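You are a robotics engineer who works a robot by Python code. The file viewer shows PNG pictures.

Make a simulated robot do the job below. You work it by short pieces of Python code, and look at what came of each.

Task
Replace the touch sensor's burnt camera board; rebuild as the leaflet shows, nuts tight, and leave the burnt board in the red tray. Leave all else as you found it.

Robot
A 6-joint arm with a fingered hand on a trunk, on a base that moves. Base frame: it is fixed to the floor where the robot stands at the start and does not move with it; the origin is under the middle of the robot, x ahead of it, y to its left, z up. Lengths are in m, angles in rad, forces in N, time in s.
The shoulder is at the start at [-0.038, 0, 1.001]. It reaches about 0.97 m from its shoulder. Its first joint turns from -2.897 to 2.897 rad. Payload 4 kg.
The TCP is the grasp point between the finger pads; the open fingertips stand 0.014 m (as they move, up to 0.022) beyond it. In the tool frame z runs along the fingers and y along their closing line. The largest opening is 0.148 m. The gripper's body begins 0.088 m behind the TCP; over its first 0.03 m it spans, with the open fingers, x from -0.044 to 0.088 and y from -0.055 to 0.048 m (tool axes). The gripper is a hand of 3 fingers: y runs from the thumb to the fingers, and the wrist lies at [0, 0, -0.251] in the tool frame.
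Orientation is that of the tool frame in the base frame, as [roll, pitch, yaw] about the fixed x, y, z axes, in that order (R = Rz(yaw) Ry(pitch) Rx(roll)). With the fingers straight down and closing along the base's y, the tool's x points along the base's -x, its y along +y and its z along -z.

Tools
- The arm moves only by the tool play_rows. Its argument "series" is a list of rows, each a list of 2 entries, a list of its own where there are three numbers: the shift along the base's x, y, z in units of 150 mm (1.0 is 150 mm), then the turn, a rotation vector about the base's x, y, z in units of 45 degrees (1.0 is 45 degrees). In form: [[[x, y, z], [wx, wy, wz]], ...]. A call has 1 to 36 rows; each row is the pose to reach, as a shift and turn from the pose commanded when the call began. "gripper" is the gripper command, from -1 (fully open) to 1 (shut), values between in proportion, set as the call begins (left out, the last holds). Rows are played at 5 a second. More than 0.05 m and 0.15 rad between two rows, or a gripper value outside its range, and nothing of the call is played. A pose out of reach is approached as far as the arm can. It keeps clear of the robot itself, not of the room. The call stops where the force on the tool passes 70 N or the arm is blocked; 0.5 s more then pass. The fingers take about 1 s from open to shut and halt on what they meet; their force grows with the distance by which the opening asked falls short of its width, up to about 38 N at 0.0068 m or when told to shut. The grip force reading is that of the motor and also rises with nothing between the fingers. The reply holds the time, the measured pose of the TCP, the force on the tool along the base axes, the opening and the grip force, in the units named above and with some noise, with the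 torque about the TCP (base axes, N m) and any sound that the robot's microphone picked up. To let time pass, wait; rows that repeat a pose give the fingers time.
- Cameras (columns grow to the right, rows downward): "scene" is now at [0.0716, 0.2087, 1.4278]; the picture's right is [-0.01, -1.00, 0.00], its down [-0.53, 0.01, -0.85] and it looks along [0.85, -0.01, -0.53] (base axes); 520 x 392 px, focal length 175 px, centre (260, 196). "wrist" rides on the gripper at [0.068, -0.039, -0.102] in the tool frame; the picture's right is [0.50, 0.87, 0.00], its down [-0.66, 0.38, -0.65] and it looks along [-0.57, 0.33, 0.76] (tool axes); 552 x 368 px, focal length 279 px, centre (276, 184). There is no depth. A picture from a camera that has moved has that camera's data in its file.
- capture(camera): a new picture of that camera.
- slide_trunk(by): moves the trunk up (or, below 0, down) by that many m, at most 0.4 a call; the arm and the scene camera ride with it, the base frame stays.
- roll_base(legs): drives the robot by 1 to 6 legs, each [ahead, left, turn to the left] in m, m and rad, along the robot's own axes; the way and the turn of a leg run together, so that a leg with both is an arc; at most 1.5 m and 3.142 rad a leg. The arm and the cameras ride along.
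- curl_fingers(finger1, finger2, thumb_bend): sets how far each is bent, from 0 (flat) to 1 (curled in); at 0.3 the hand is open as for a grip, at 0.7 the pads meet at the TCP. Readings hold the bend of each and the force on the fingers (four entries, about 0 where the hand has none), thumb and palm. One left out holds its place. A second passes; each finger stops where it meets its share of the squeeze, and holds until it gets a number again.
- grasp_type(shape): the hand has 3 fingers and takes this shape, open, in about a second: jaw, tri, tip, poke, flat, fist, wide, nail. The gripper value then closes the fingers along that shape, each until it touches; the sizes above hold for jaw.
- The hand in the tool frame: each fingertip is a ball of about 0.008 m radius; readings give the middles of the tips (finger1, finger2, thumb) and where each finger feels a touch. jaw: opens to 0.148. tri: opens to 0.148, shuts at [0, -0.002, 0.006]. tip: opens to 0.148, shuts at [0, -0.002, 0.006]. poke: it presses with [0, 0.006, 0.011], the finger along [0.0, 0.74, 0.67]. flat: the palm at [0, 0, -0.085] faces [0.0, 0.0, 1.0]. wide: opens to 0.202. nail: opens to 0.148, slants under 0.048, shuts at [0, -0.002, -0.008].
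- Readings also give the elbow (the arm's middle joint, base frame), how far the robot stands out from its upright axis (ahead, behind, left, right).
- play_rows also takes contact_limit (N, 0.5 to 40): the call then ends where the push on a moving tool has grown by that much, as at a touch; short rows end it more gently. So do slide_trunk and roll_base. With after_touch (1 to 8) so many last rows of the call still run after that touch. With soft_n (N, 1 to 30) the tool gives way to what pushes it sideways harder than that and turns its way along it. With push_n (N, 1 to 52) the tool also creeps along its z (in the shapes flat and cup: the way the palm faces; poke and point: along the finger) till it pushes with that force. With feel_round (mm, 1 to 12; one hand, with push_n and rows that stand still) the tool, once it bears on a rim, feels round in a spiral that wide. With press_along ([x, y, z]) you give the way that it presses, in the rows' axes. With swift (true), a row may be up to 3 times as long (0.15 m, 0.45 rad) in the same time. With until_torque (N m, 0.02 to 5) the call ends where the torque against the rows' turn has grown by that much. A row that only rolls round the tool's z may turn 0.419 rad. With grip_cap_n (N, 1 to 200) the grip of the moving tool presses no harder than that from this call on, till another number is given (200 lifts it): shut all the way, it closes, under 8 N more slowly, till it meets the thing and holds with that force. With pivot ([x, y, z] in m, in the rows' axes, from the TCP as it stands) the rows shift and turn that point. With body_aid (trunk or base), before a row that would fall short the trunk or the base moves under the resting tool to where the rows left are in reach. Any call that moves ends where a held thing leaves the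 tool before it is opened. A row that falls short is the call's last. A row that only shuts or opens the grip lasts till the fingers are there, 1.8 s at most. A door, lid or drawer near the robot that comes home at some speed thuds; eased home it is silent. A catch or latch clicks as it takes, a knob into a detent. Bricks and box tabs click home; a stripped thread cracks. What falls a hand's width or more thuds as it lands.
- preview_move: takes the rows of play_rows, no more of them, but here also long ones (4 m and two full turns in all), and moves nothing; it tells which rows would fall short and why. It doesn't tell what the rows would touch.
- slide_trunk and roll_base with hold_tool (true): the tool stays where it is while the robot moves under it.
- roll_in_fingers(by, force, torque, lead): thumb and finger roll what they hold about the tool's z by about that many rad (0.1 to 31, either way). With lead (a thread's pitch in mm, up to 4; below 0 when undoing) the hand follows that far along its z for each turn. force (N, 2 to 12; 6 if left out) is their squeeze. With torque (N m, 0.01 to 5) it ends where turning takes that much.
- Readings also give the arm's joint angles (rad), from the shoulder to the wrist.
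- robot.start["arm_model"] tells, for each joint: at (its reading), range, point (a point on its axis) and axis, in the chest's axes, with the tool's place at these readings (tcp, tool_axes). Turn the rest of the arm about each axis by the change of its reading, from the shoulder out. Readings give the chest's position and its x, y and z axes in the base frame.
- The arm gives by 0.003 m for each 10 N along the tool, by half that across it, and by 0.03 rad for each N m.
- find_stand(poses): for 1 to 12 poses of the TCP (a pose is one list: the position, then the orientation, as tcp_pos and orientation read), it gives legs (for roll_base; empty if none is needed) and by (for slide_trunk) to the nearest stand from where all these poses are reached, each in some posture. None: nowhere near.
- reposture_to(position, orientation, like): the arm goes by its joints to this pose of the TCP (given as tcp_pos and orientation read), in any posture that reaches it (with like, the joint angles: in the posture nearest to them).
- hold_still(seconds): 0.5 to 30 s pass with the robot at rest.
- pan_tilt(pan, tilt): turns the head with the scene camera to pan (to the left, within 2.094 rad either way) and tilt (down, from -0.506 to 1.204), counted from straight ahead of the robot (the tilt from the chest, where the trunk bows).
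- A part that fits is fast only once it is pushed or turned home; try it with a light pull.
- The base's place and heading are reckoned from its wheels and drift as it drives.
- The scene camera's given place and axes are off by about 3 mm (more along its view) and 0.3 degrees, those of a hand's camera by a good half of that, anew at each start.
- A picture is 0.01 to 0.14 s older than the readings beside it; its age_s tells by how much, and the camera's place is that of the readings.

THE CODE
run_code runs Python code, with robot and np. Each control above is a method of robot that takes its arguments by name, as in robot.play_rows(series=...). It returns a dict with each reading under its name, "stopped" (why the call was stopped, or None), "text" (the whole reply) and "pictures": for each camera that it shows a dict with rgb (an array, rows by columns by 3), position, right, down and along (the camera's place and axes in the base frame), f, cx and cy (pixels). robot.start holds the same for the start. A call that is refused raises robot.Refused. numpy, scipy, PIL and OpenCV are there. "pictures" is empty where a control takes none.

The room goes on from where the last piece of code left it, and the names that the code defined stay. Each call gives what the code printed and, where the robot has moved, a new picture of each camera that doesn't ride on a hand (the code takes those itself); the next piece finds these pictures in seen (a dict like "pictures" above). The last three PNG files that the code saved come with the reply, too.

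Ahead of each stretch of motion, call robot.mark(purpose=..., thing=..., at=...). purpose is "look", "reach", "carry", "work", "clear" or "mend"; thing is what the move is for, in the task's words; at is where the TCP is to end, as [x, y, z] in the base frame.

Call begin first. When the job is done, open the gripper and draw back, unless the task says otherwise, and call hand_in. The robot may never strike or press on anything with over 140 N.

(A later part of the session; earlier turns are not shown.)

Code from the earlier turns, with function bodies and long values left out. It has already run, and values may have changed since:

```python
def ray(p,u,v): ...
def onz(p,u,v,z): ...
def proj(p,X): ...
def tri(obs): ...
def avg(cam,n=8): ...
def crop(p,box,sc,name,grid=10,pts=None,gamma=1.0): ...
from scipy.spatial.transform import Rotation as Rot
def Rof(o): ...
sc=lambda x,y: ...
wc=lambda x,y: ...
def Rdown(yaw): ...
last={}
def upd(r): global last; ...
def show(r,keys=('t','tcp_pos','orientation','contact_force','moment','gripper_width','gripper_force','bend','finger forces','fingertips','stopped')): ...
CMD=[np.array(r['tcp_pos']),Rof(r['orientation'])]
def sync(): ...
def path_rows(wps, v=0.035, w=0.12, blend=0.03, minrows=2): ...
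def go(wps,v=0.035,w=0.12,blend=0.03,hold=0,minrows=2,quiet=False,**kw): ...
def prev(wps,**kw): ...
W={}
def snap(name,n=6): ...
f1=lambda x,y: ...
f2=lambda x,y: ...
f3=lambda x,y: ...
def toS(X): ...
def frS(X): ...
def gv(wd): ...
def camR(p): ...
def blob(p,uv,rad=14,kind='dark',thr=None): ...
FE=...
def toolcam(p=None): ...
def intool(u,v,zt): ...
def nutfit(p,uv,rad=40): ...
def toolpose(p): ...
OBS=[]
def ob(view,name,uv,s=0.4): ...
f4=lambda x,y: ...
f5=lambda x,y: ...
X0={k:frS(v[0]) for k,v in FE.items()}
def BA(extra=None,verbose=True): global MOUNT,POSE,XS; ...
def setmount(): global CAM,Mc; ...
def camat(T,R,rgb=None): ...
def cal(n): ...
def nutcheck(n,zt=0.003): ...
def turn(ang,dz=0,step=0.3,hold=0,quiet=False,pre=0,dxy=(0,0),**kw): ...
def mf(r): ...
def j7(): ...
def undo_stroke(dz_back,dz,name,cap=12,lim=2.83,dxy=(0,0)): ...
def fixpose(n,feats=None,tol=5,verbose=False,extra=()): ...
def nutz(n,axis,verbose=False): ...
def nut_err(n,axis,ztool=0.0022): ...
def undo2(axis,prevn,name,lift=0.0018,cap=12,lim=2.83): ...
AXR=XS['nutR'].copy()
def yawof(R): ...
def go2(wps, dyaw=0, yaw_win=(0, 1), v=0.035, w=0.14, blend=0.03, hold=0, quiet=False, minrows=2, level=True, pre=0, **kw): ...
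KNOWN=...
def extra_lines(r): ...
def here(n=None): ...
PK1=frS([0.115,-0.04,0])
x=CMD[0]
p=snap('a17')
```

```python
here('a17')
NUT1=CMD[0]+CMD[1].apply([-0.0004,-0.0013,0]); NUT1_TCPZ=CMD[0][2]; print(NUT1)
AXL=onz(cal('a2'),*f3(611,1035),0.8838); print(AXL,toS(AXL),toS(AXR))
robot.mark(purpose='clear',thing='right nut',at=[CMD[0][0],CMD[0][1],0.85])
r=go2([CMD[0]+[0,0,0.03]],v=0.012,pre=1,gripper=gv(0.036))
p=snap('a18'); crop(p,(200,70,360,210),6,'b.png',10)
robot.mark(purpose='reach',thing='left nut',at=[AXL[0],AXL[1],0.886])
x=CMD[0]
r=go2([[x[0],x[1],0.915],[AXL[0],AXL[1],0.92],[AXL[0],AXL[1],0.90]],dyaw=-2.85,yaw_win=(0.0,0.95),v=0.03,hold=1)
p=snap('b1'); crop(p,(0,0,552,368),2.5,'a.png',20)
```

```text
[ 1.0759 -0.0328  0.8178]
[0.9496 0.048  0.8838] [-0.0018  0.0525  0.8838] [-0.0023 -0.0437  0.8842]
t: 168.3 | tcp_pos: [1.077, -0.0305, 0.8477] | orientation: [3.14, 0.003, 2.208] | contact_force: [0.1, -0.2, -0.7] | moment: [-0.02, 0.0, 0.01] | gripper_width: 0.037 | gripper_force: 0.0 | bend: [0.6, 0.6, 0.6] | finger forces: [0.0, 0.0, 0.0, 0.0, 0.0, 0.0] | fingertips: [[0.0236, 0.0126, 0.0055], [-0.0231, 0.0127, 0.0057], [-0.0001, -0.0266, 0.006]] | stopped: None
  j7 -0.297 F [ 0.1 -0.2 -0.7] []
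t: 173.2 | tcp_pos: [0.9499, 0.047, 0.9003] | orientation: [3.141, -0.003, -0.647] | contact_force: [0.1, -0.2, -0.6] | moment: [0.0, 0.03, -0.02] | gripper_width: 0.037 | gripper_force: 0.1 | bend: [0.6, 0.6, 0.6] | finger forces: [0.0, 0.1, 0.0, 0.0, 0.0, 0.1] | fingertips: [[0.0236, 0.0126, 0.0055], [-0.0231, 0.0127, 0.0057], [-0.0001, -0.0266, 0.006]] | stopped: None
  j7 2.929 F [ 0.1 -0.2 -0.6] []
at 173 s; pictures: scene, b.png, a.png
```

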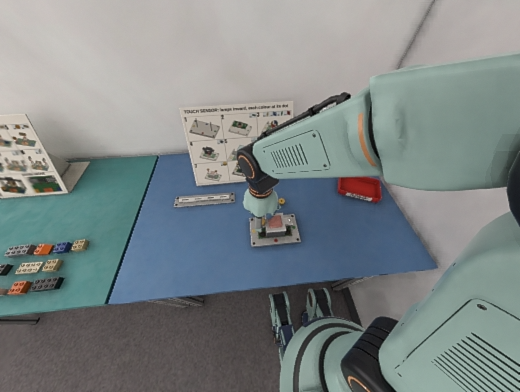

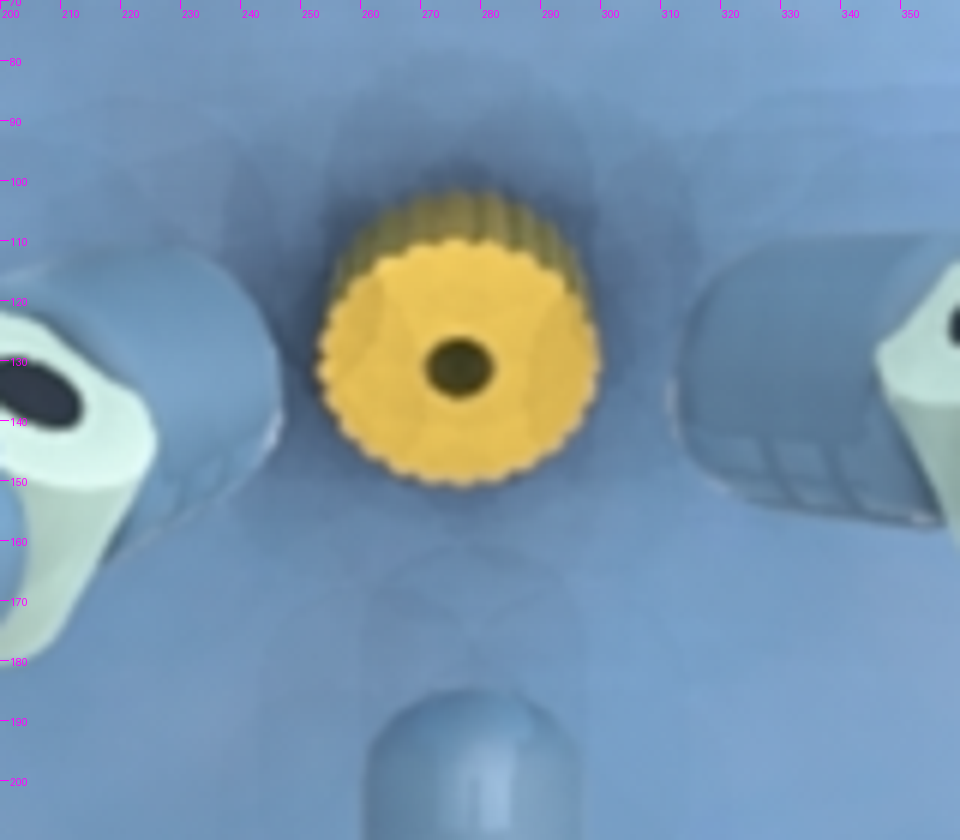

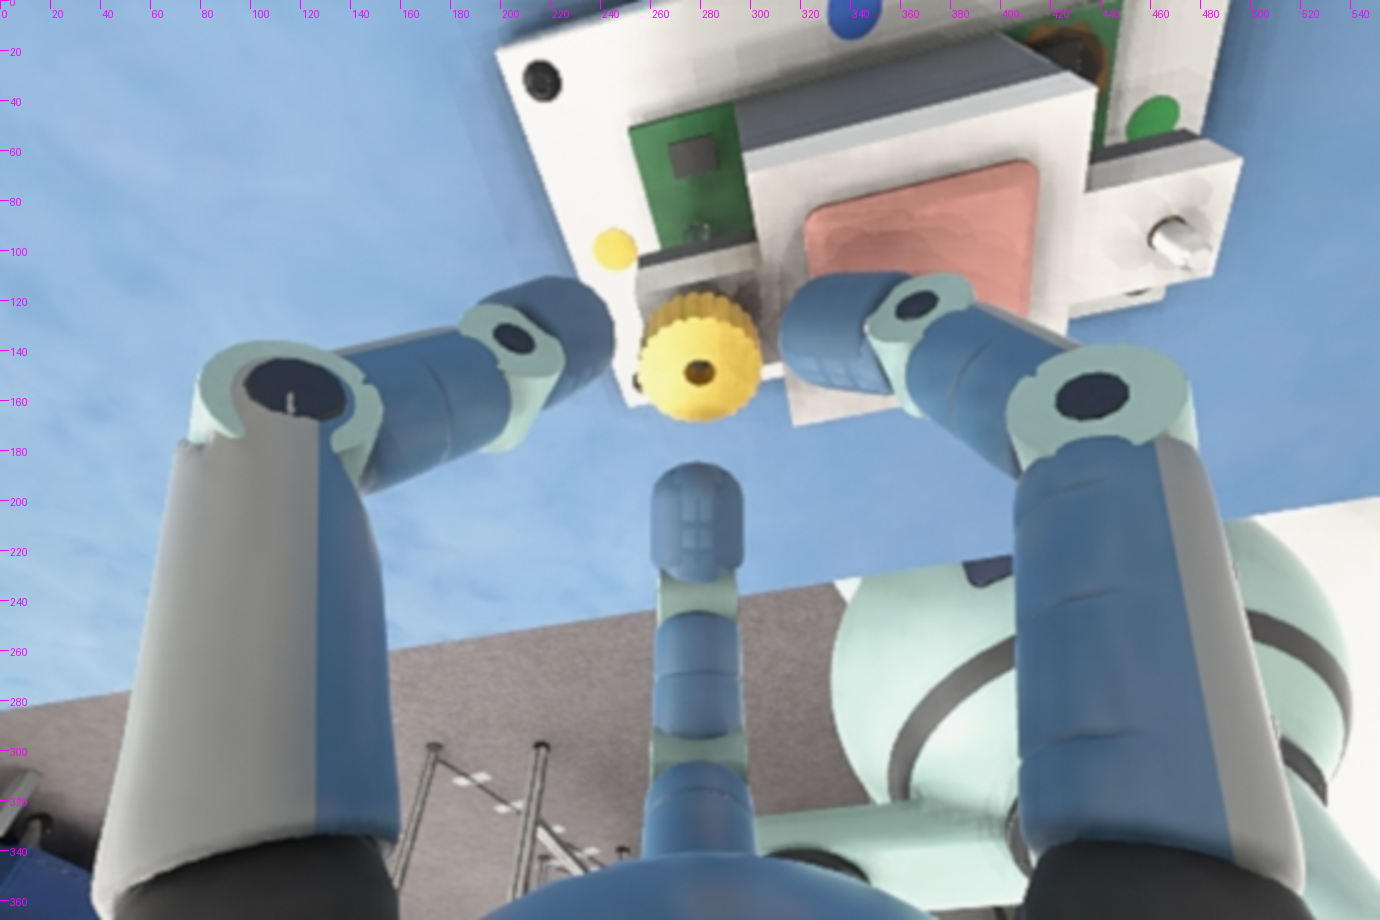

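```python
p=W['b1']
ob('b1','sBL',blob(p,(217,32),kind='dark')[0],.3); ob('b1','yellow',blob(p,(246,99),kind='yellow')[0],.3); ob('b1','nutL',blob(p,(280,148),kind='dark')[0],.4); ob('a2','nutL',f3(611,1035),.4)
X0['nutL']=AXL
crop(p,(400,20,510,130),10,'a.png',5); crop(p,(190,0,330,180),7,'b.png',10)
```

```text
at 173 s; pictures: a.png, b.png
```

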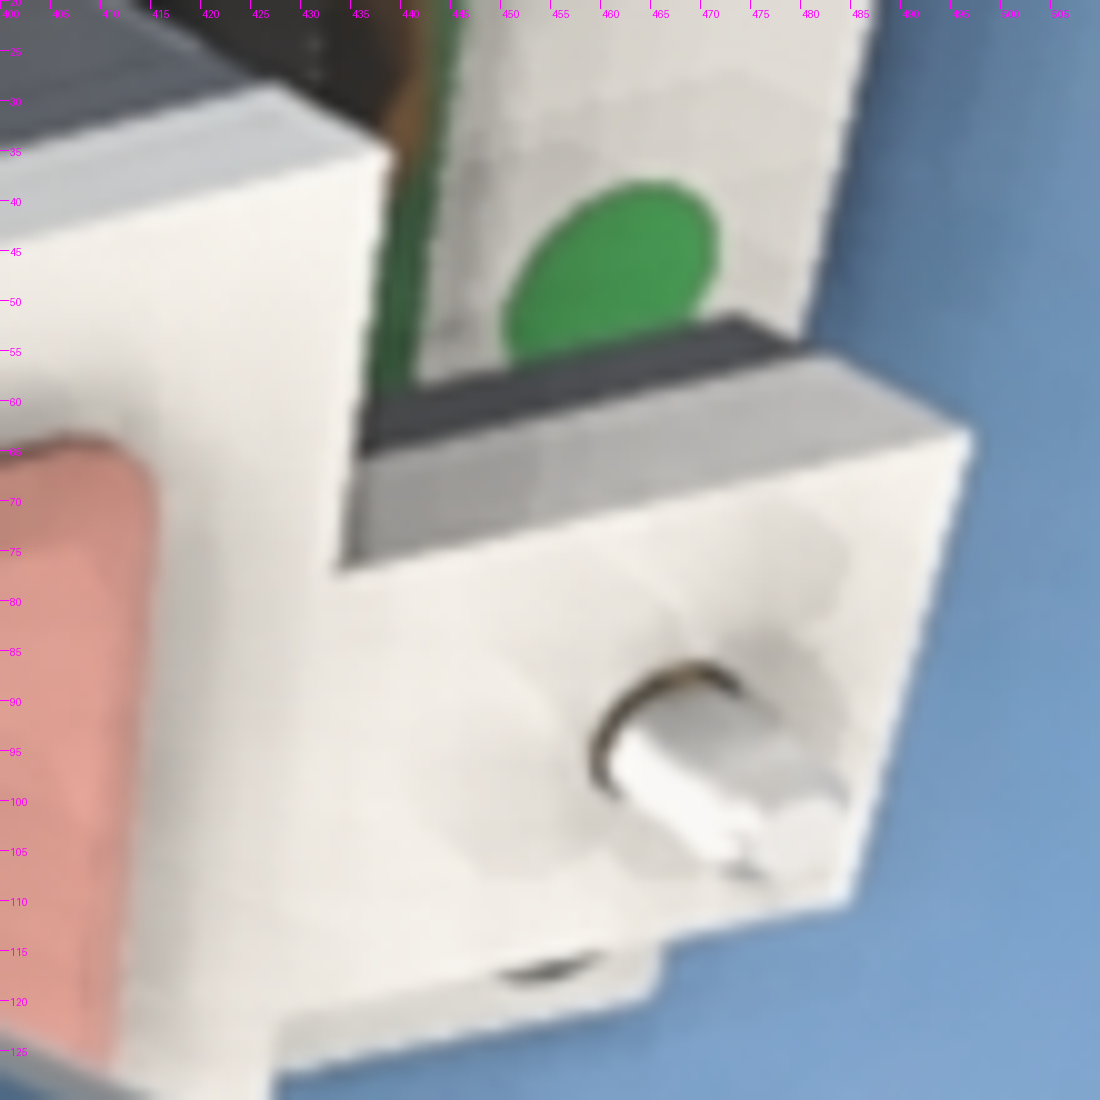

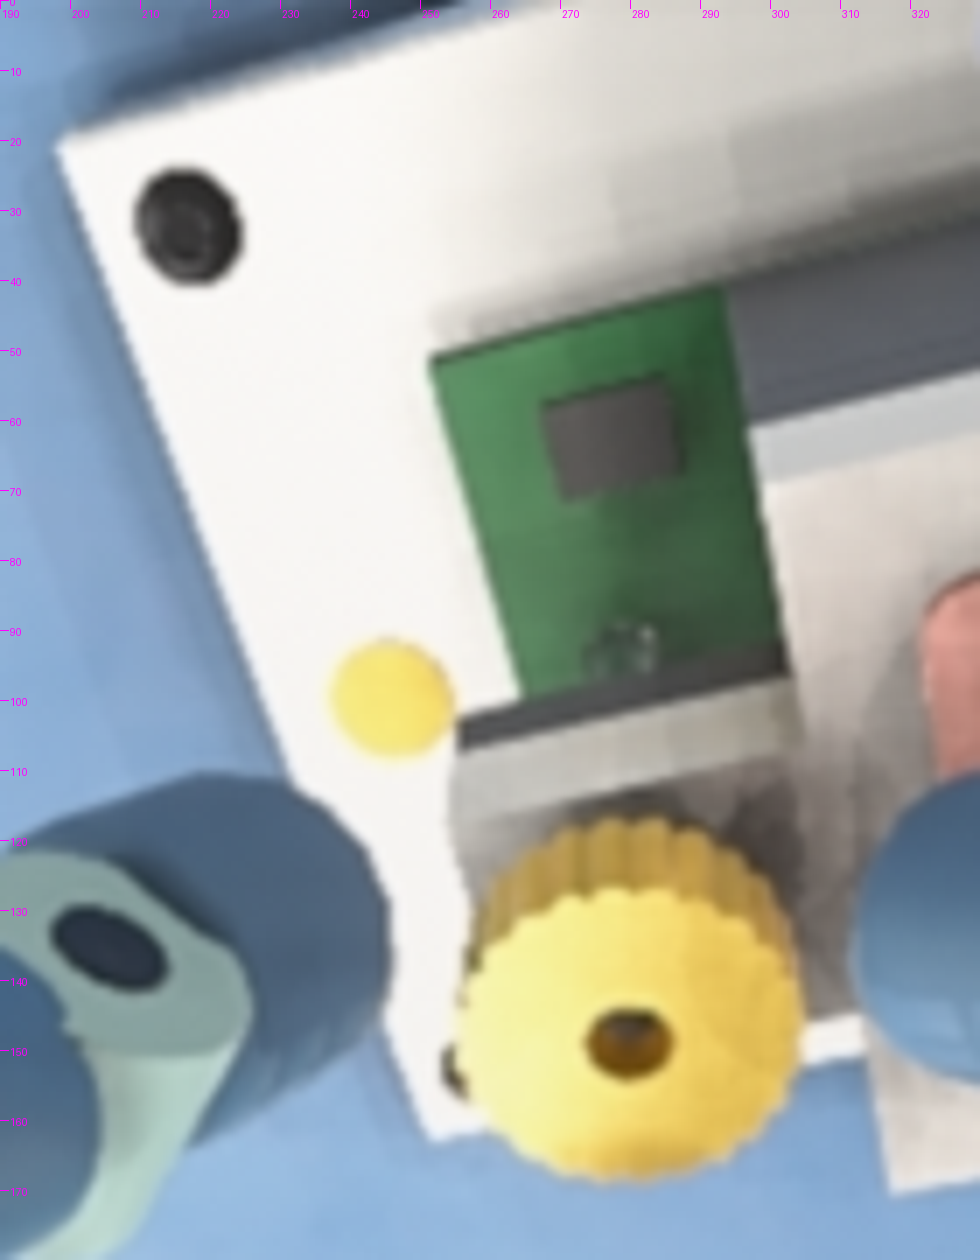

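```python
g1=lambda x,y:(400+x/10,20+y/10); g2=lambda x,y:(190+x/7,y/7)
ob('b1','capBRtop',g1(394,151),.6); ob('b1','capBLtop',g2(764,483),.8); ob('b1','plateBL',g2(55,146),.6); ob('a2','plateBL',f3(336,1079),.6); ob('b1','plateFL',g2(430,1142),.6); ob('a2','plateFL',f3(1020,405),.6)
X0['plateBL']=frS([0.051,0.089,0.8125]); X0['plateFL']=frS([-0.057,0.089,0.8125])
OBS[:]=[o for o in OBS if not(o[0]=='a5' and o[1]=='plateBR')]
def cons(P):
    return np.r_[(P['nutR5']-P['nutR'])[:2]/0.0001,[(P[k][2]-P['green'][2])/0.0002 for k in('blue','red','yellow')],[(P[k][2]-P['sBR'][2])/0.0002 for k in('sFR','sFL','sBL')],[(P[k][2]-P['green'][2])/0.0004 for k in('plateFR','plateFL','plateBL','plateBR')]]
BA(cons); setmount(); KN={k:XS[k] for k in FE if k in XS}
for n in XS: print(n,XS[n],toS(XS[n]))
c=cal('b1'); AXR=XS['nutR'].copy(); AXL=XS['nutL'].copy()
def onaxis(c,u,v,ax):
    o,d=ray(c,u,v); t=((ax[:2]-o[:2])@d[:2])/(d[:2]@d[:2]); return o+t*d
print('stud top',onaxis(c,*g1(800,838),AXR),'hole',onz(c,*g1(672,737),0.8686))
```

```text
mount [-0.8958 -1.4975 -0.1582 -1.5307  0.3988  0.1198] rms 0.1469482696107503
   a1 [ 0.9915 -0.1397  0.9507] [-0.4057 -0.0364  0.1841 -0.0797  0.0593  0.534 ]
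   a2 [ 0.9619 -0.0516  0.9411] [ 0.5467  0.4176 -0.3517 -0.2416 -0.4187 -0.1804]
   a3 [ 0.9605 -0.0453  0.9044] [ 0.0856 -0.5245  0.1318  0.4336  0.2493 -0.1723]
   a4 [ 0.9603 -0.0474  0.886 ] [-0.3483  0.111   0.0071  0.1634  0.302  -0.0149]
   a5 [ 0.9543 -0.0507  0.887 ] [ 0.449  -0.0108 -0.1061 -0.1257 -0.0217  0.138 ]
   a9 [ 0.9602 -0.0467  0.8864] [-0.1645 -0.1329  0.0662 -0.1131  0.1588 -0.1004]
   b1 [0.9495 0.0477 0.9004] [-0.1112  0.1533  0.0513  0.0454 -0.0583  0.0116]
blue [0.9976 0.0048 0.8134] [0.0408 0.0041 0.8134]
boardBR [ 0.992  -0.0545  0.8157] [ 0.0284 -0.0541  0.8157]
boardFR [ 0.9315 -0.0615  0.8149] [-0.0325 -0.0541  0.8149]
capBLtop [0.9823 0.0341 0.8697] [0.0291 0.035  0.8697]
capBRtop [ 0.9891 -0.0274  0.8697] [ 0.0287 -0.0269  0.8697]
capFRbot [ 0.9281 -0.0343  0.8572] [-0.0327 -0.0267  0.8572]
capFRtop [ 0.9282 -0.0345  0.8693] [-0.0326 -0.0269  0.8693]
capinbot [ 0.9465 -0.0323  0.8576] [-0.0142 -0.0268  0.8576]
capintop [ 0.9467 -0.0322  0.8692] [-0.014  -0.0268  0.8692]
earFbot [ 0.9497 -0.0601  0.8579] [-0.0142 -0.0548  0.8579]
earFtop [ 0.9503 -0.0593  0.8693] [-0.0135 -0.0541  0.8693]
gelBL [0.9729 0.0203 0.8731] [0.0181 0.0224 0.8731]
green [ 0.9631 -0.0713  0.8134] [-0.0022 -0.0675  0.8134]
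hearFbot [ 0.9495 -0.0599  0.8522] [-0.0144 -0.0546  0.8522]
housFRbot [ 0.9282 -0.0329  0.8179] [-0.0324 -0.0254  0.8179]
nutL [0.9495 0.047  0.8849] [-0.002   0.0516  0.8849]
nutR [ 0.9604 -0.0477  0.8847] [-0.0022 -0.0437  0.8847]
nutR5 [ 0.9604 -0.0477  0.8851] [-0.0022 -0.0437  0.8851]
plateBL [0.999  0.0896 0.8134] [0.0521 0.0882 0.8134]
plateBR [ 1.018  -0.0778  0.8134] [ 0.0516 -0.0803  0.8134]
plateFL [0.8911 0.0769 0.8133] [-0.0566  0.0881  0.8133]
plateFR [ 0.9105 -0.0904  0.8134] [-0.0567 -0.0803  0.8134]
red [ 0.9124 -0.005   0.8134] [-0.0449  0.0042  0.8134]
sBL [0.9916 0.0799 0.8137] [0.0436 0.0794 0.8137]
sBR [ 1.0089 -0.07    0.8136] [ 0.0434 -0.0715  0.8136]
sFL [0.901  0.0694 0.8136] [-0.0476  0.0795  0.8136]
sFR [ 0.9182 -0.0805  0.8136] [-0.0478 -0.0714  0.8136]
yellow [0.9467 0.0706 0.8134] [-0.0021  0.0754  0.8134]
stud top [ 0.9602 -0.0476  0.8813] hole [ 0.9596 -0.0485  0.8686]
at 173 s; pictures: none, as the robot has not moved
```

```python
here('b1')
r=go2([[AXL[0],AXL[1],0.8868]],v=0.006,gripper=gv(0.034),hold=1)
snap('b2'); print(nut_err('b2',AXL)); nutcheck('b2')
z,e=nut_err('b2',AXL)
robot.mark(purpose='work',thing='left nut',at=[AXL[0],AXL[1],0.888])
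r=go2([CMD[0]+e*[1,1,0]],minrows=1,hold=3,gripper=1,grip_cap_n=18)
snap('b3'); crop(W['b3'],(200,90,360,230),6,'b.png',10)
r=turn(0.39,step=0.1)
snap('b4'); crop(W['b4'],(200,90,360,230),6,'a.png',10); print(nut_err('b4',AXL))
```

```text
t: 174.4 | tcp_pos: [0.9508, 0.0481, 0.887] | orientation: [3.141, -0.003, -0.646] | contact_force: [-0.7, -0.1, -0.7] | moment: [0.0, 0.05, 0.0] | gripper_width: 0.0337 | gripper_force: 0.1 | bend: [0.61, 0.61, 0.61] | finger forces: [0.4, 0.1, 0.0, 0.0, 0.0, 0.0] | fingertips: [[0.0205, 0.013, 0.0051], [-0.021, 0.0121, 0.0055], [-0.0001, -0.0245, 0.0055]] | stopped: None
  j7 2.929 F [-0.7 -0.1 -0.7] ['touch: [[0.022, 0.0186, 0.0123], -, -]']
(np.float64(0.884923327715087), array([ 0.0001, -0.0004,  0.0008]))
b2 hole [279.1721 165.6844] width 52.83 in tool by size [-2.8308  1.8098  6.0045] at zt [-0.8861  0.64    3.    ]
t: 176.0 | tcp_pos: [0.9511, 0.0484, 0.8866] | orientation: [-3.14, -0.003, -0.646] | contact_force: [1.7, 1.2, -1.1] | moment: [0.02, 0.0, -0.03] | gripper_width: 0.02 | gripper_force: 12.8 | bend: [0.67, 0.66, 0.65] | finger forces: [9.8, 10.6, 0.0, 0.0, 11.6, 0.0] | fingertips: [[0.0134, 0.0076, 0.0053], [-0.0158, 0.008, 0.0049], [0.0001, -0.0161, 0.0053]] | stopped: None
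  j7 2.93 F [ 1.2   0.95 -0.1 ] ['touch: [[0.0095, 0.0058, 0.0051], [-0.0108, 0.0072, 0.0048], [-0.0002, -0.0121, 0.0056]]']
t: 177.3 | tcp_pos: [0.9511, 0.0485, 0.8865] | orientation: [3.141, -0.004, -0.263] | contact_force: [-0.2, 3.4, 0.7] | moment: [0.04, -0.04, -0.17] | gripper_width: 0.0197 | gripper_force: 18.2 | bend: [0.67, 0.66, 0.65] | finger forces: [14.8, 17.2, 0.1, 0.1, 15.4, 0.0] | fingertips: [[0.0113, 0.0106, 0.0042], [-0.0154, 0.0049, 0.0049], [0.0007, -0.0152, 0.005]] | stopped: None
  j7 2.541 []
(np.float64(0.8846253914630136), array([-0.0002, -0.0005,  0.0011]))
at 177 s; pictures: scene, b.png, a.png
```

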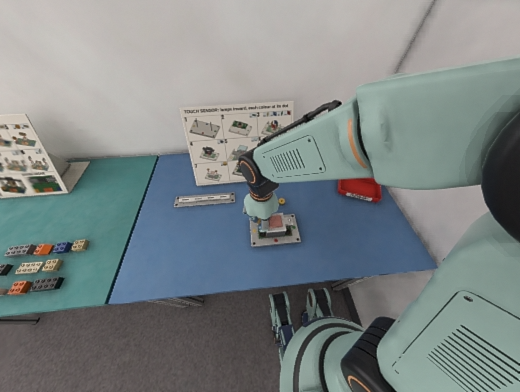

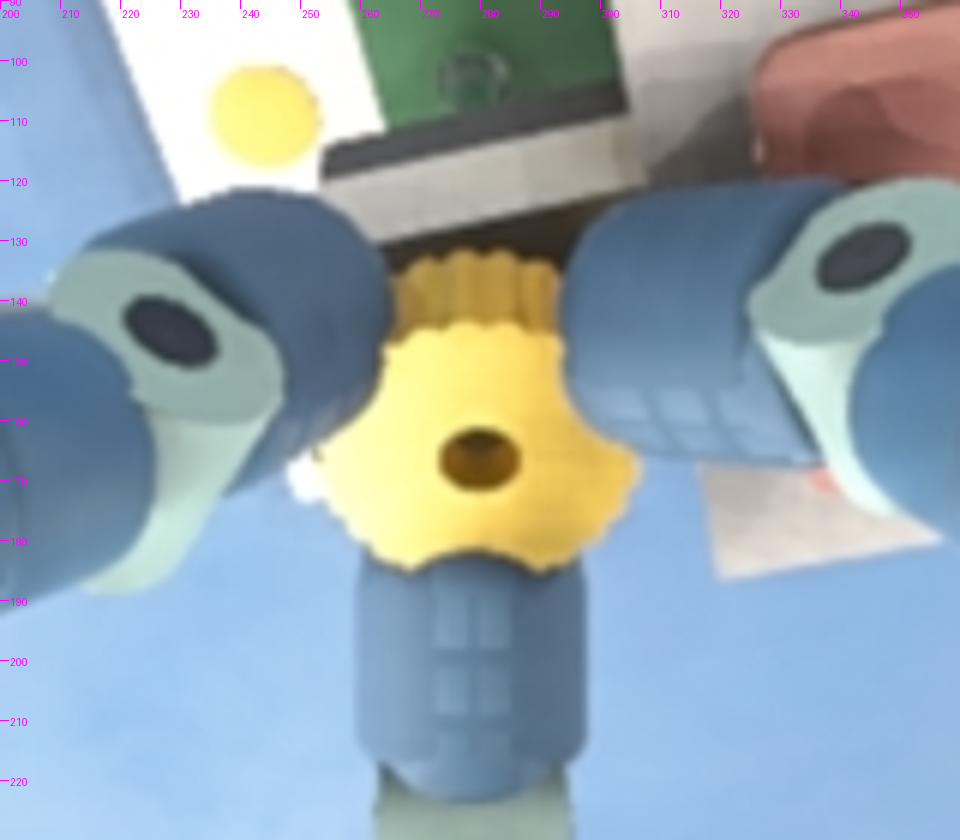

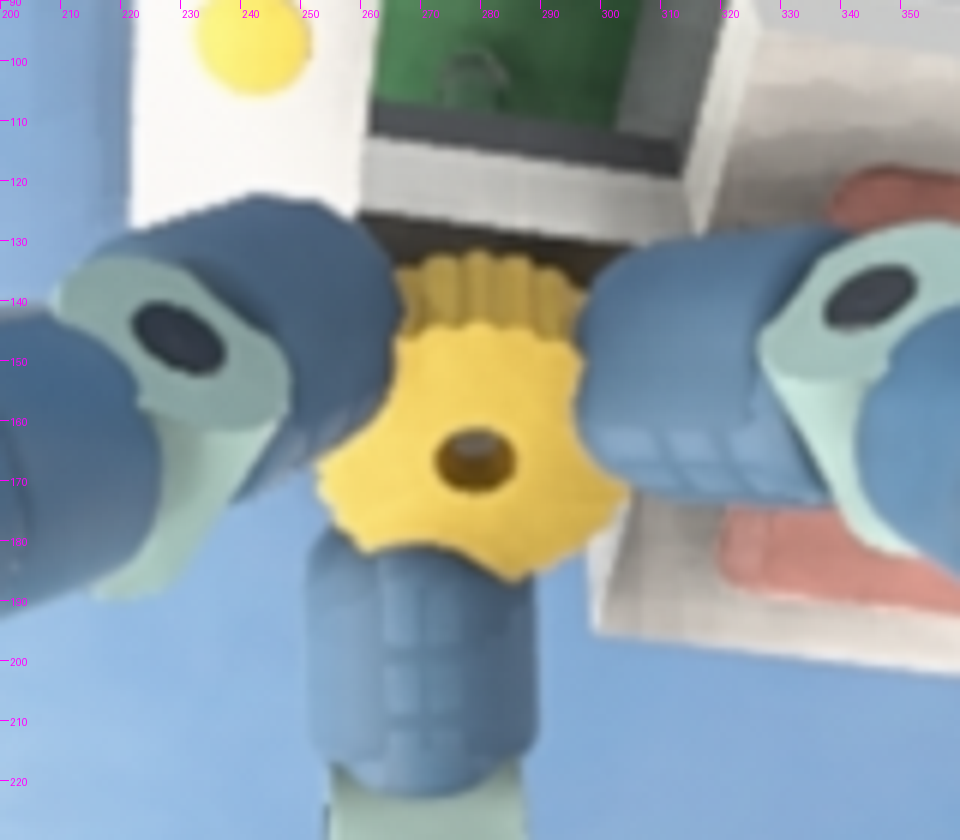

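```python
for i in range(4):
    r=turn(0.2,step=0.1,quiet=True); print(r['moment'],r['contact_force'],r['finger forces'],r['fingertips'],extra_lines(r))
    if abs(r['moment'][2])<0.07 or abs(r['moment'][2])>0.4: break
snap('b5'); crop(W['b5'],(200,90,360,230),6,'a.png',10); print(nut_err('b5',AXL))
```

```text
[0.05, -0.02, -0.35] [-1.9, 3.9, -0.3] [19.1, 19.3, 0.0, 0.0, 16.8, 0.0] [[0.0113, 0.0106, 0.0042], [-0.0162, 0.0033, 0.0047], [0.0007, -0.0152, 0.005]] ['touch: [[0.009, 0.0079, 0.0044], [-0.0111, 0.0037, 0.0052], [0.0, -0.0126, 0.0053]]']
[0.05, 0.06, 0.06] [3.7, -6.5, 0.5] [8.9, 21.6, 0.0, 0.0, 20.8, 0.0] [[0.0088, 0.01, 0.0036], [-0.0073, 0.0135, 0.003], [-0.0007, -0.0164, 0.0066]] ['touch: [[0.0064, 0.006, 0.0039], [-0.0058, 0.0092, 0.0042], [0.0, -0.0144, 0.0055]]']
(np.float64(0.8843649791827164), array([-0.0015,  0.0022,  0.    ]))
at 179 s; pictures: scene, a.png
```

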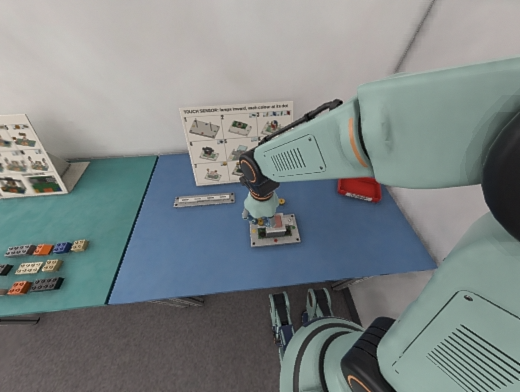

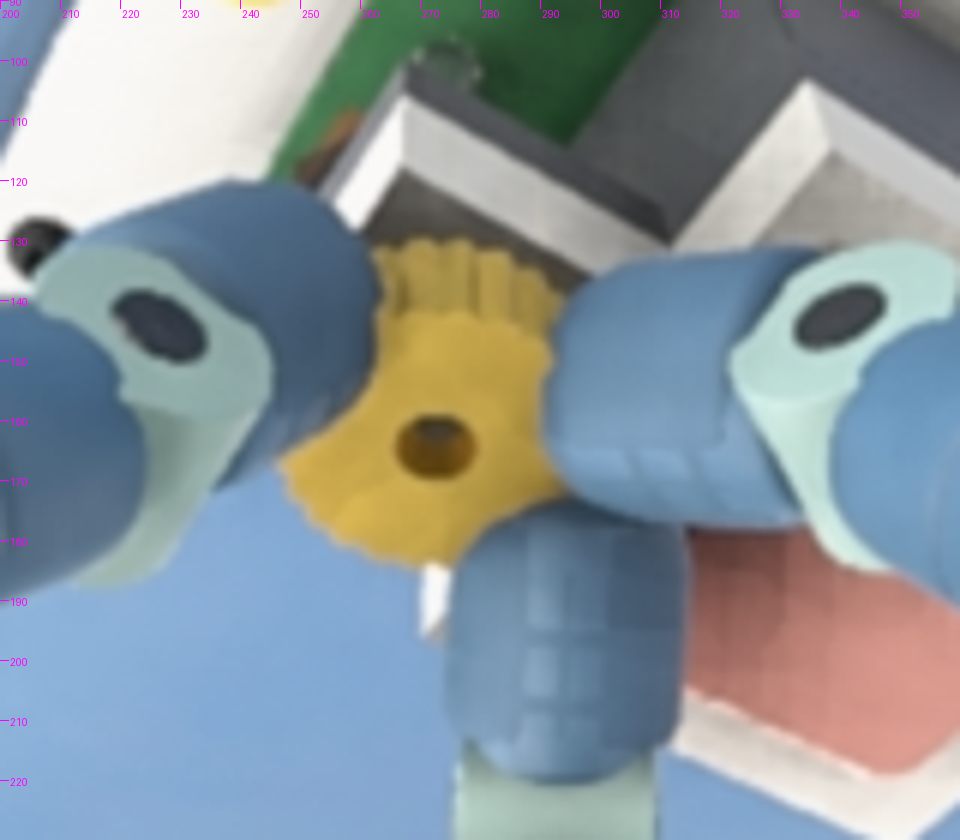

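```python
robot.mark(purpose='mend',thing='left nut',at=[AXL[0],AXL[1],0.887])
r=turn(-(2.83-j7()),step=0.4,pre=1,gripper=gv(0.033))
snap('b6o',3); z,e=nut_err('b6o',AXL); print(z,e)
robot.mark(purpose='work',thing='left nut',at=[AXL[0],AXL[1],0.892])
r=turn(j7()+2.83,dz=0.0014,dxy=np.clip(e[:2],-0.001,0.001),step=0.4,pre=1,hold=2,gripper=1,grip_cap_n=11)
snap('b6'); print(nut_err('b6',AXL)); crop(W['b6'],(200,90,360,230),6,'a.png',10)
```

```text
t: 182.4 | tcp_pos: [0.9485, 0.0457, 0.8869] | orientation: [3.139, 0.004, -0.565] | contact_force: [-0.7, 1.4, 0.4] | moment: [-0.02, 0.01, 0.05] | gripper_width: 0.0338 | gripper_force: 0.1 | bend: [0.61, 0.61, 0.61] | finger forces: [0.1, 0.0, 0.1, 0.0, 0.0, 0.0] | fingertips: [[0.021, 0.0115, 0.006], [-0.0213, 0.0127, 0.0062], [0.0003, -0.0245, 0.0066]] | stopped: None
  j7 2.836 []
0.8850319194689861 [0.0004 0.0007 0.0006]
t: 187.1 | tcp_pos: [0.9491, 0.05, 0.8872] | orientation: [3.14, 0.0, -1.177] | contact_force: [-0.9, 6.7, 0.2] | moment: [0.0, 0.03, 0.0] | gripper_width: 0.0204 | gripper_force: 11.2 | bend: [0.64, 0.66, 0.65] | finger forces: [11.4, 8.1, 0.0, 0.0, 9.9, 0.1] | fingertips: [[0.0167, 0.0097, 0.0064], [-0.0126, 0.0105, 0.0046], [-0.0005, -0.0159, 0.0047]] | stopped: None
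  j7 -2.827 ['mean force: [-1.25, 6.25, -0.02]']
(np.float64(0.8858951964293604), array([ 0.0005, -0.0031,  0.0008]))
at 187 s; pictures: scene, a.png
```

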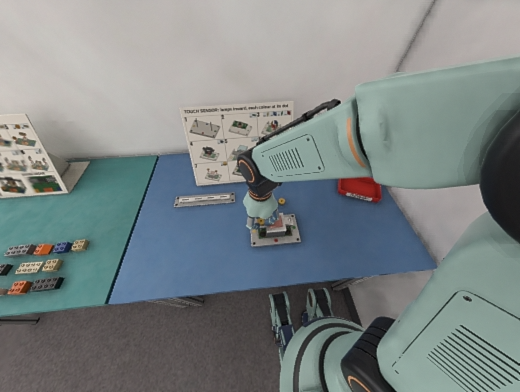

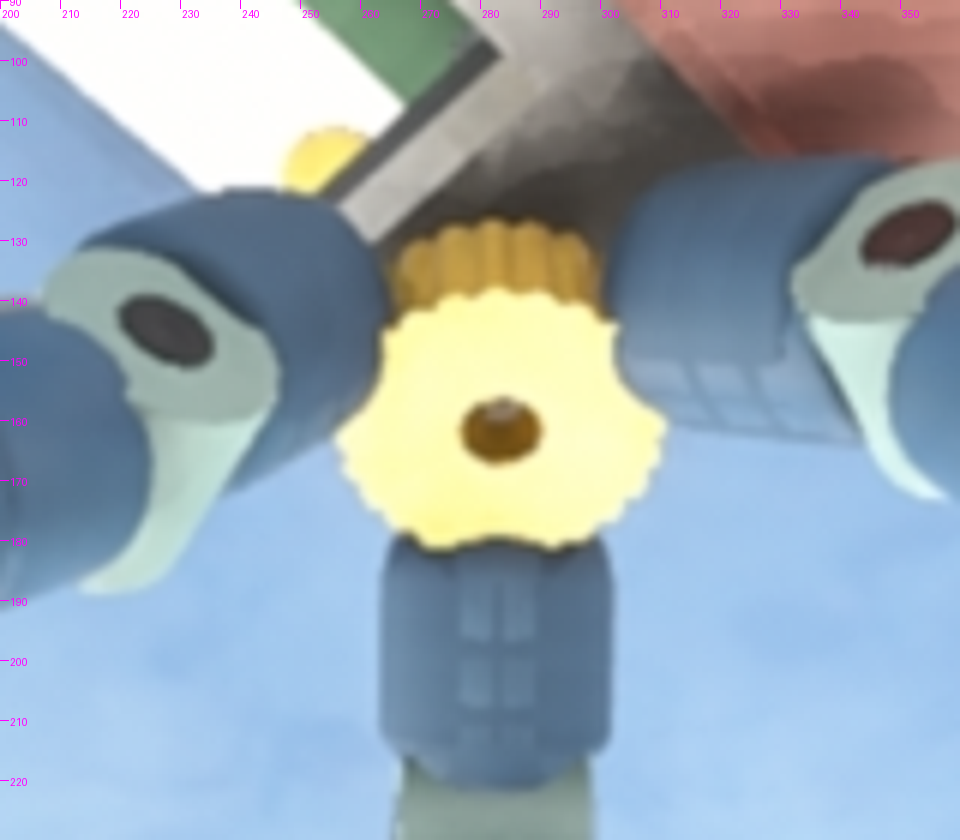

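```python
def undo3(axis,name,lift=0.0018,cap=8,lim=2.83,dzb=-0.0009):
    turn(-(lim-j7()),dz=dzb,step=0.41,pre=1,gripper=gv(0.033),quiet=True)
    snap(name+'o',3); zo,eo=nut_err(name+'o',axis)
    r=turn(j7()+lim,dz=lift,dxy=np.clip(eo[:2]*0.7,-0.0007,0.0007),step=0.4,pre=1,hold=2,gripper=1,grip_cap_n=cap,quiet=True)
    snap(name); z2,e2=nut_err(name,axis)
    print(name,'z open %.4f after %.4f'%(zo,z2),'err',eo*1000,e2*1000,'F',mf(r),r['gripper_width'],r['finger forces'],r['stopped'],extra_lines(r)[1:]); return zo,z2,eo
dzb=-0.0005
for i in range(7,10):
    zo,z2,eo=undo3(AXL,'b%d'%i,dzb=dzb); dzb=float(np.clip(-0.0009+eo[2],-0.002,0.001))
    if z2-zo>0.0015 or z2-zo<0.0003 or last['stopped']: break
crop(W['b%d'%i],(200,90,360,230),6,'a.png',10)
```

```text
b7 z open 0.8855 after 0.8866 err [ 0.0872 -0.4585  0.716 ] [-0.5591 -0.6654  0.5241] F [-0.22 -0.07 -0.66] 0.0209 [5.8, 7.1, 0.1, 0.0, 5.9, 0.1] None []
b8 z open 0.8862 after 0.8873 err [-0.1358 -0.2821 -0.0661] [-0.559  -0.4193 -0.8431] F [-0.57 -0.23 -1.75] 0.0208 [5.5, 7.9, 0.0, 0.1, 5.6, 0.0] None []
b9 z open 0.8874 after 0.8886 err [-0.3229 -0.0772 -0.5104] [-0.4146  0.0282 -0.2664] F [-0.8  -1.47 -0.26] 0.0208 [7.3, 6.5, 0.0, 0.1, 5.7, 0.0] None []
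at 217 s; pictures: scene, a.png
```

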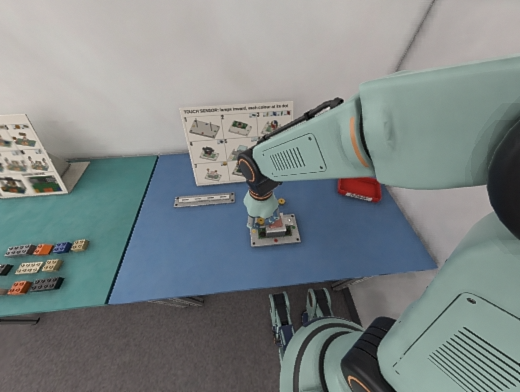

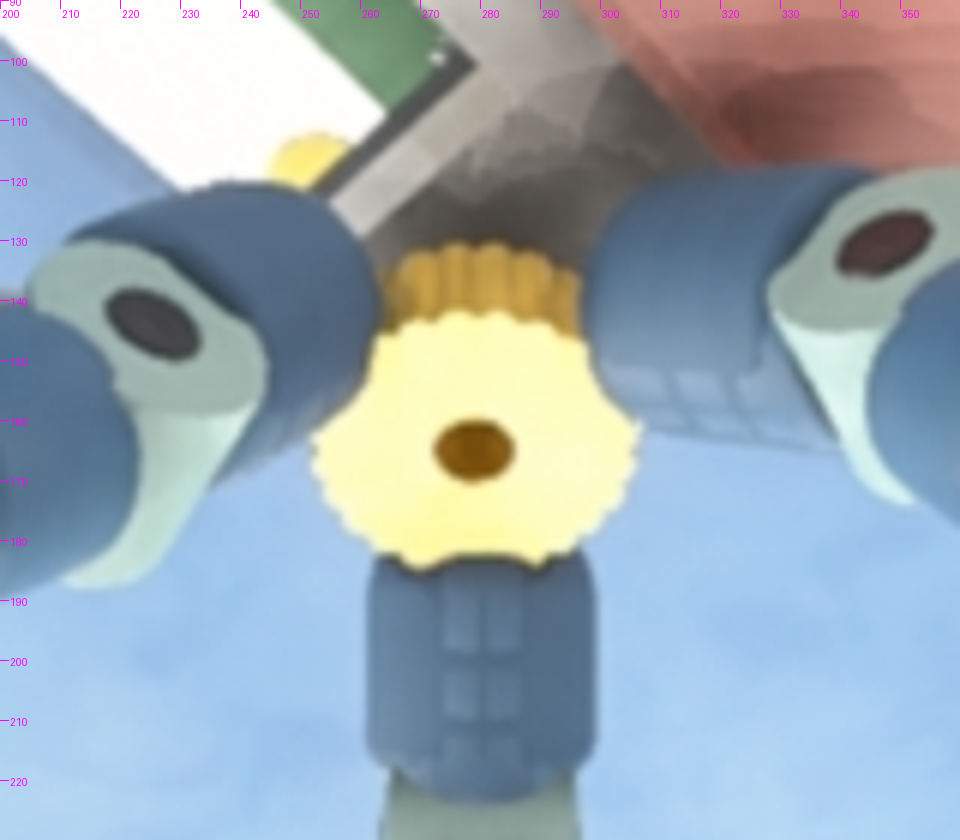

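```python
zo,z2,eo=undo3(AXL,'b10',dzb=-0.0012,lift=0.0026)
crop(W['b10'],(200,90,360,230),6,'a.png',10)
```

```text
b10 z open 0.8882 after 0.8905 err [-0.1573 -0.1283  0.0965] [-0.0529 -0.2364  0.3437] F [-1.01 -0.34 -0.67] 0.0228 [4.9, 4.9, 0.0, 0.1, 6.0, 0.0] None []
at 225 s; pictures: scene, a.png
```

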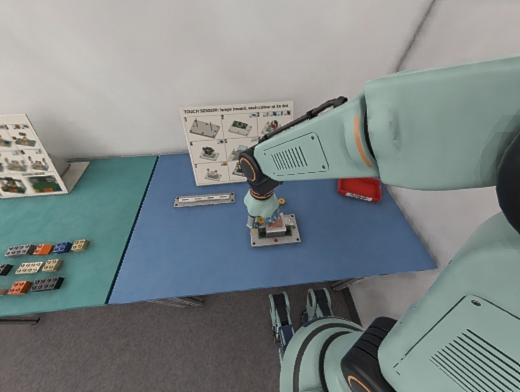

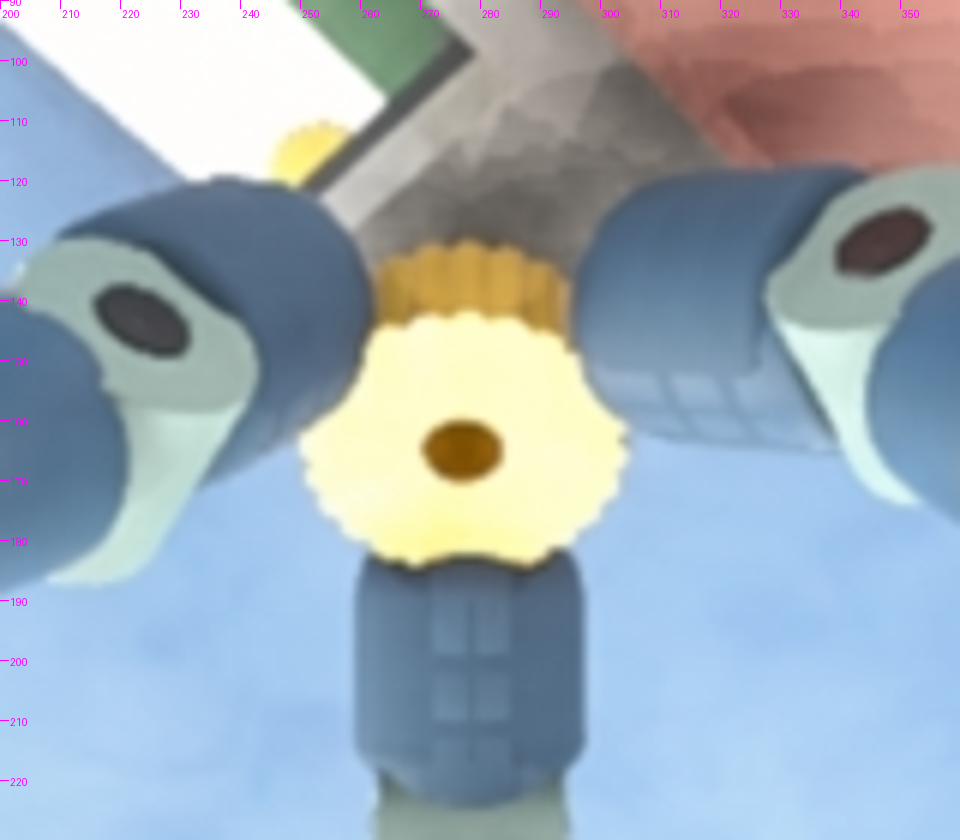

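```python
here('b10')
PK2=frS([0.115,0.05,0])
robot.mark(purpose='carry',thing='left nut',at=[PK2[0],PK2[1],0.818])
x=CMD[0]
r=go2([x+[0,0,0.028],[PK2[0],PK2[1],0.915],[PK2[0],PK2[1],0.825]],dyaw=-1.7,yaw_win=(0.12,0.9),v=lambda s,L:np.where(s<0.014,0.006,0.028),blend=0.03)
r=go2([CMD[0]+[0,0,-0.012]],v=0.0018,contact_limit=2.5)
p=snap('b11'); nutcheck('b11'); print(toolpose(p)[0]); crop(p,(0,0,552,368),2,'a.png',20)
```

```text
t: 229.1 | tcp_pos: [1.0661, 0.0586, 0.8253] | orientation: [3.141, -0.001, -2.87] | contact_force: [-0.5, -0.3, 0.0] | moment: [-0.01, 0.0, 0.0] | gripper_width: 0.0217 | gripper_force: 5.3 | bend: [0.65, 0.64, 0.64] | finger forces: [3.7, 3.8, 0.0, 0.0, 6.1, 0.0] | fingertips: [[0.0165, 0.0081, 0.0051], [-0.0171, 0.0089, 0.0056], [-0.0003, -0.0177, 0.0064]] | stopped: None
  j7 -1.29 F [-0.5 -0.3  0. ] ['touch: [[0.01, 0.0049, 0.0051], [-0.0122, 0.005, 0.0063], [-0.0002, -0.0123, 0.0065]]']
t: 231.1 | tcp_pos: [1.066, 0.0596, 0.8179] | orientation: [3.14, -0.003, -2.878] | contact_force: [-0.1, -0.3, 1.4] | moment: [-0.04, -0.03, 0.03] | gripper_width: 0.0231 | gripper_force: 6.5 | bend: [0.65, 0.64, 0.64] | finger forces: [5.0, 4.8, 0.1, 0.1, 7.4, 0.2] | fingertips: [[0.0156, 0.0076, 0.005], [-0.0164, 0.0095, 0.0051], [-0.0001, -0.0183, 0.005]] | stopped: stopped in row 8: the force on the tool changed by as much as was asked; the commanded pose now lies on the row's line, as far along as the tool got
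  j7 -1.279 F [-0.1 -0.3  1.4] ['touch: [[0.0116, 0.0061, 0.0051], [-0.012, 0.0054, 0.0043], [-0.0003, -0.0122, 0.0049]]', "stopped in row 8: the force on the tool changed by as much as was asked; the commanded pose now lies on the row's line, as far along as the tool got"]
b11 hole [277.601  165.7935] width 54.17 in tool by size [-1.5058  0.1402  3.2964] at zt [-1.3128  0.0265  3.    ]
[1.0661 0.0596 0.8173]
at 231 s; pictures: scene, a.png
```

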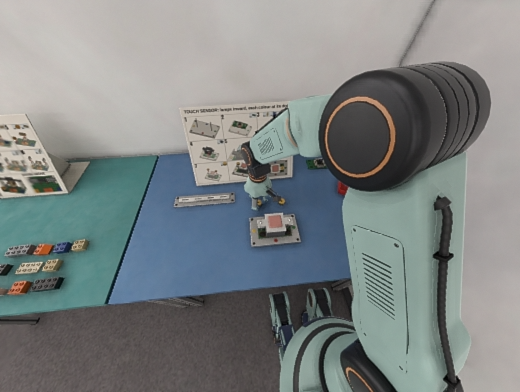

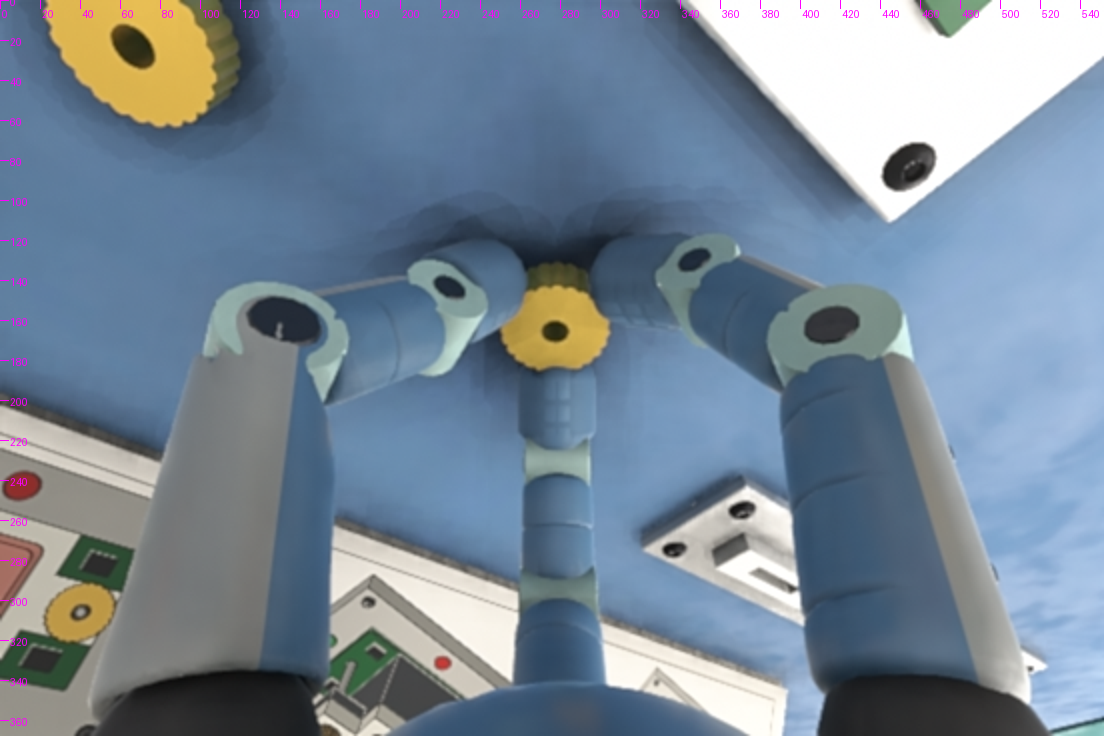

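```python
here('b11')
NUT2=CMD[0]+CMD[1].apply([-0.0013,0.0,0]); print(NUT2)
SC=0.5*(AXR+AXL); SC[2]=0
d=XS['sBL']+XS['sFL']-XS['sBR']-XS['sFR']; THS=np.arctan2(d[1],d[0])-np.pi/2; d=AXL-AXR; print(SC,THS,np.arctan2(d[1],d[0])-np.pi/2,np.linalg.norm(d), (XS['sBL']+XS['sFL']+XS['sBR']+XS['sFR'])/4)
robot.mark(purpose='clear',thing='left nut',at=[CMD[0][0],CMD[0][1],0.85])
r=go2([CMD[0]+[0,0,0.03]],v=0.012,pre=1,gripper=gv(0.036))
p=snap('b12'); crop(p,(0,0,552,368),2,'b.png',20)
robot.mark(purpose='reach',thing='housing with window and gel cap',at=[SC[0],SC[1],0.848])
x=CMD[0]
r=go2([[x[0],x[1],0.915],[SC[0],SC[1],0.92],[SC[0],SC[1],0.90]],dyaw=THS-np.pi/2-yawof(CMD[1]),yaw_win=(0.0,0.9),v=0.03,hold=1,gripper=gv(0.094))
p=snap('c1'); crop(p,(0,0,552,368),2.5,'a.png',20)
```

```text
[1.0673 0.06   0.8173]
[ 0.9549 -0.0004  0.    ] 0.11491561270527728 0.11454887204543596 0.09533416666485992 [ 0.9549 -0.0003  0.8136]
t: 233.1 | tcp_pos: [1.0668, 0.0594, 0.8466] | orientation: [3.14, -0.003, -2.878] | contact_force: [-0.5, -0.6, -0.3] | moment: [-0.01, 0.0, 0.01] | gripper_width: 0.0364 | gripper_force: 0.1 | bend: [0.6, 0.6, 0.6] | finger forces: [0.0, 0.1, 0.0, 0.0, 0.0, 0.0] | fingertips: [[0.0218, 0.0128, 0.0063], [-0.0236, 0.0128, 0.0057], [0.0001, -0.0256, 0.0057]] | stopped: None
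  j7 -1.285 F [-0.5 -0.6 -0.3] []
t: 236.3 | tcp_pos: [0.955, -0.001, 0.8994] | orientation: [-3.137, -0.005, 1.685] | contact_force: [0.6, -0.6, 0.8] | moment: [0.02, 0.0, -0.01] | gripper_width: 0.0935 | gripper_force: 0.0 | bend: [0.45, 0.45, 0.45] | finger forces: [0.1, 0.0, 0.1, 0.0, 0.1, 0.1] | fingertips: [[0.0467, 0.0286, 0.0057], [-0.0472, 0.0273, 0.006], [0.0006, -0.0536, 0.0055]] | stopped: None
  j7 0.44 F [ 0.6 -0.6  0.8] []
at 236 s; pictures: scene, b.png, a.png
```

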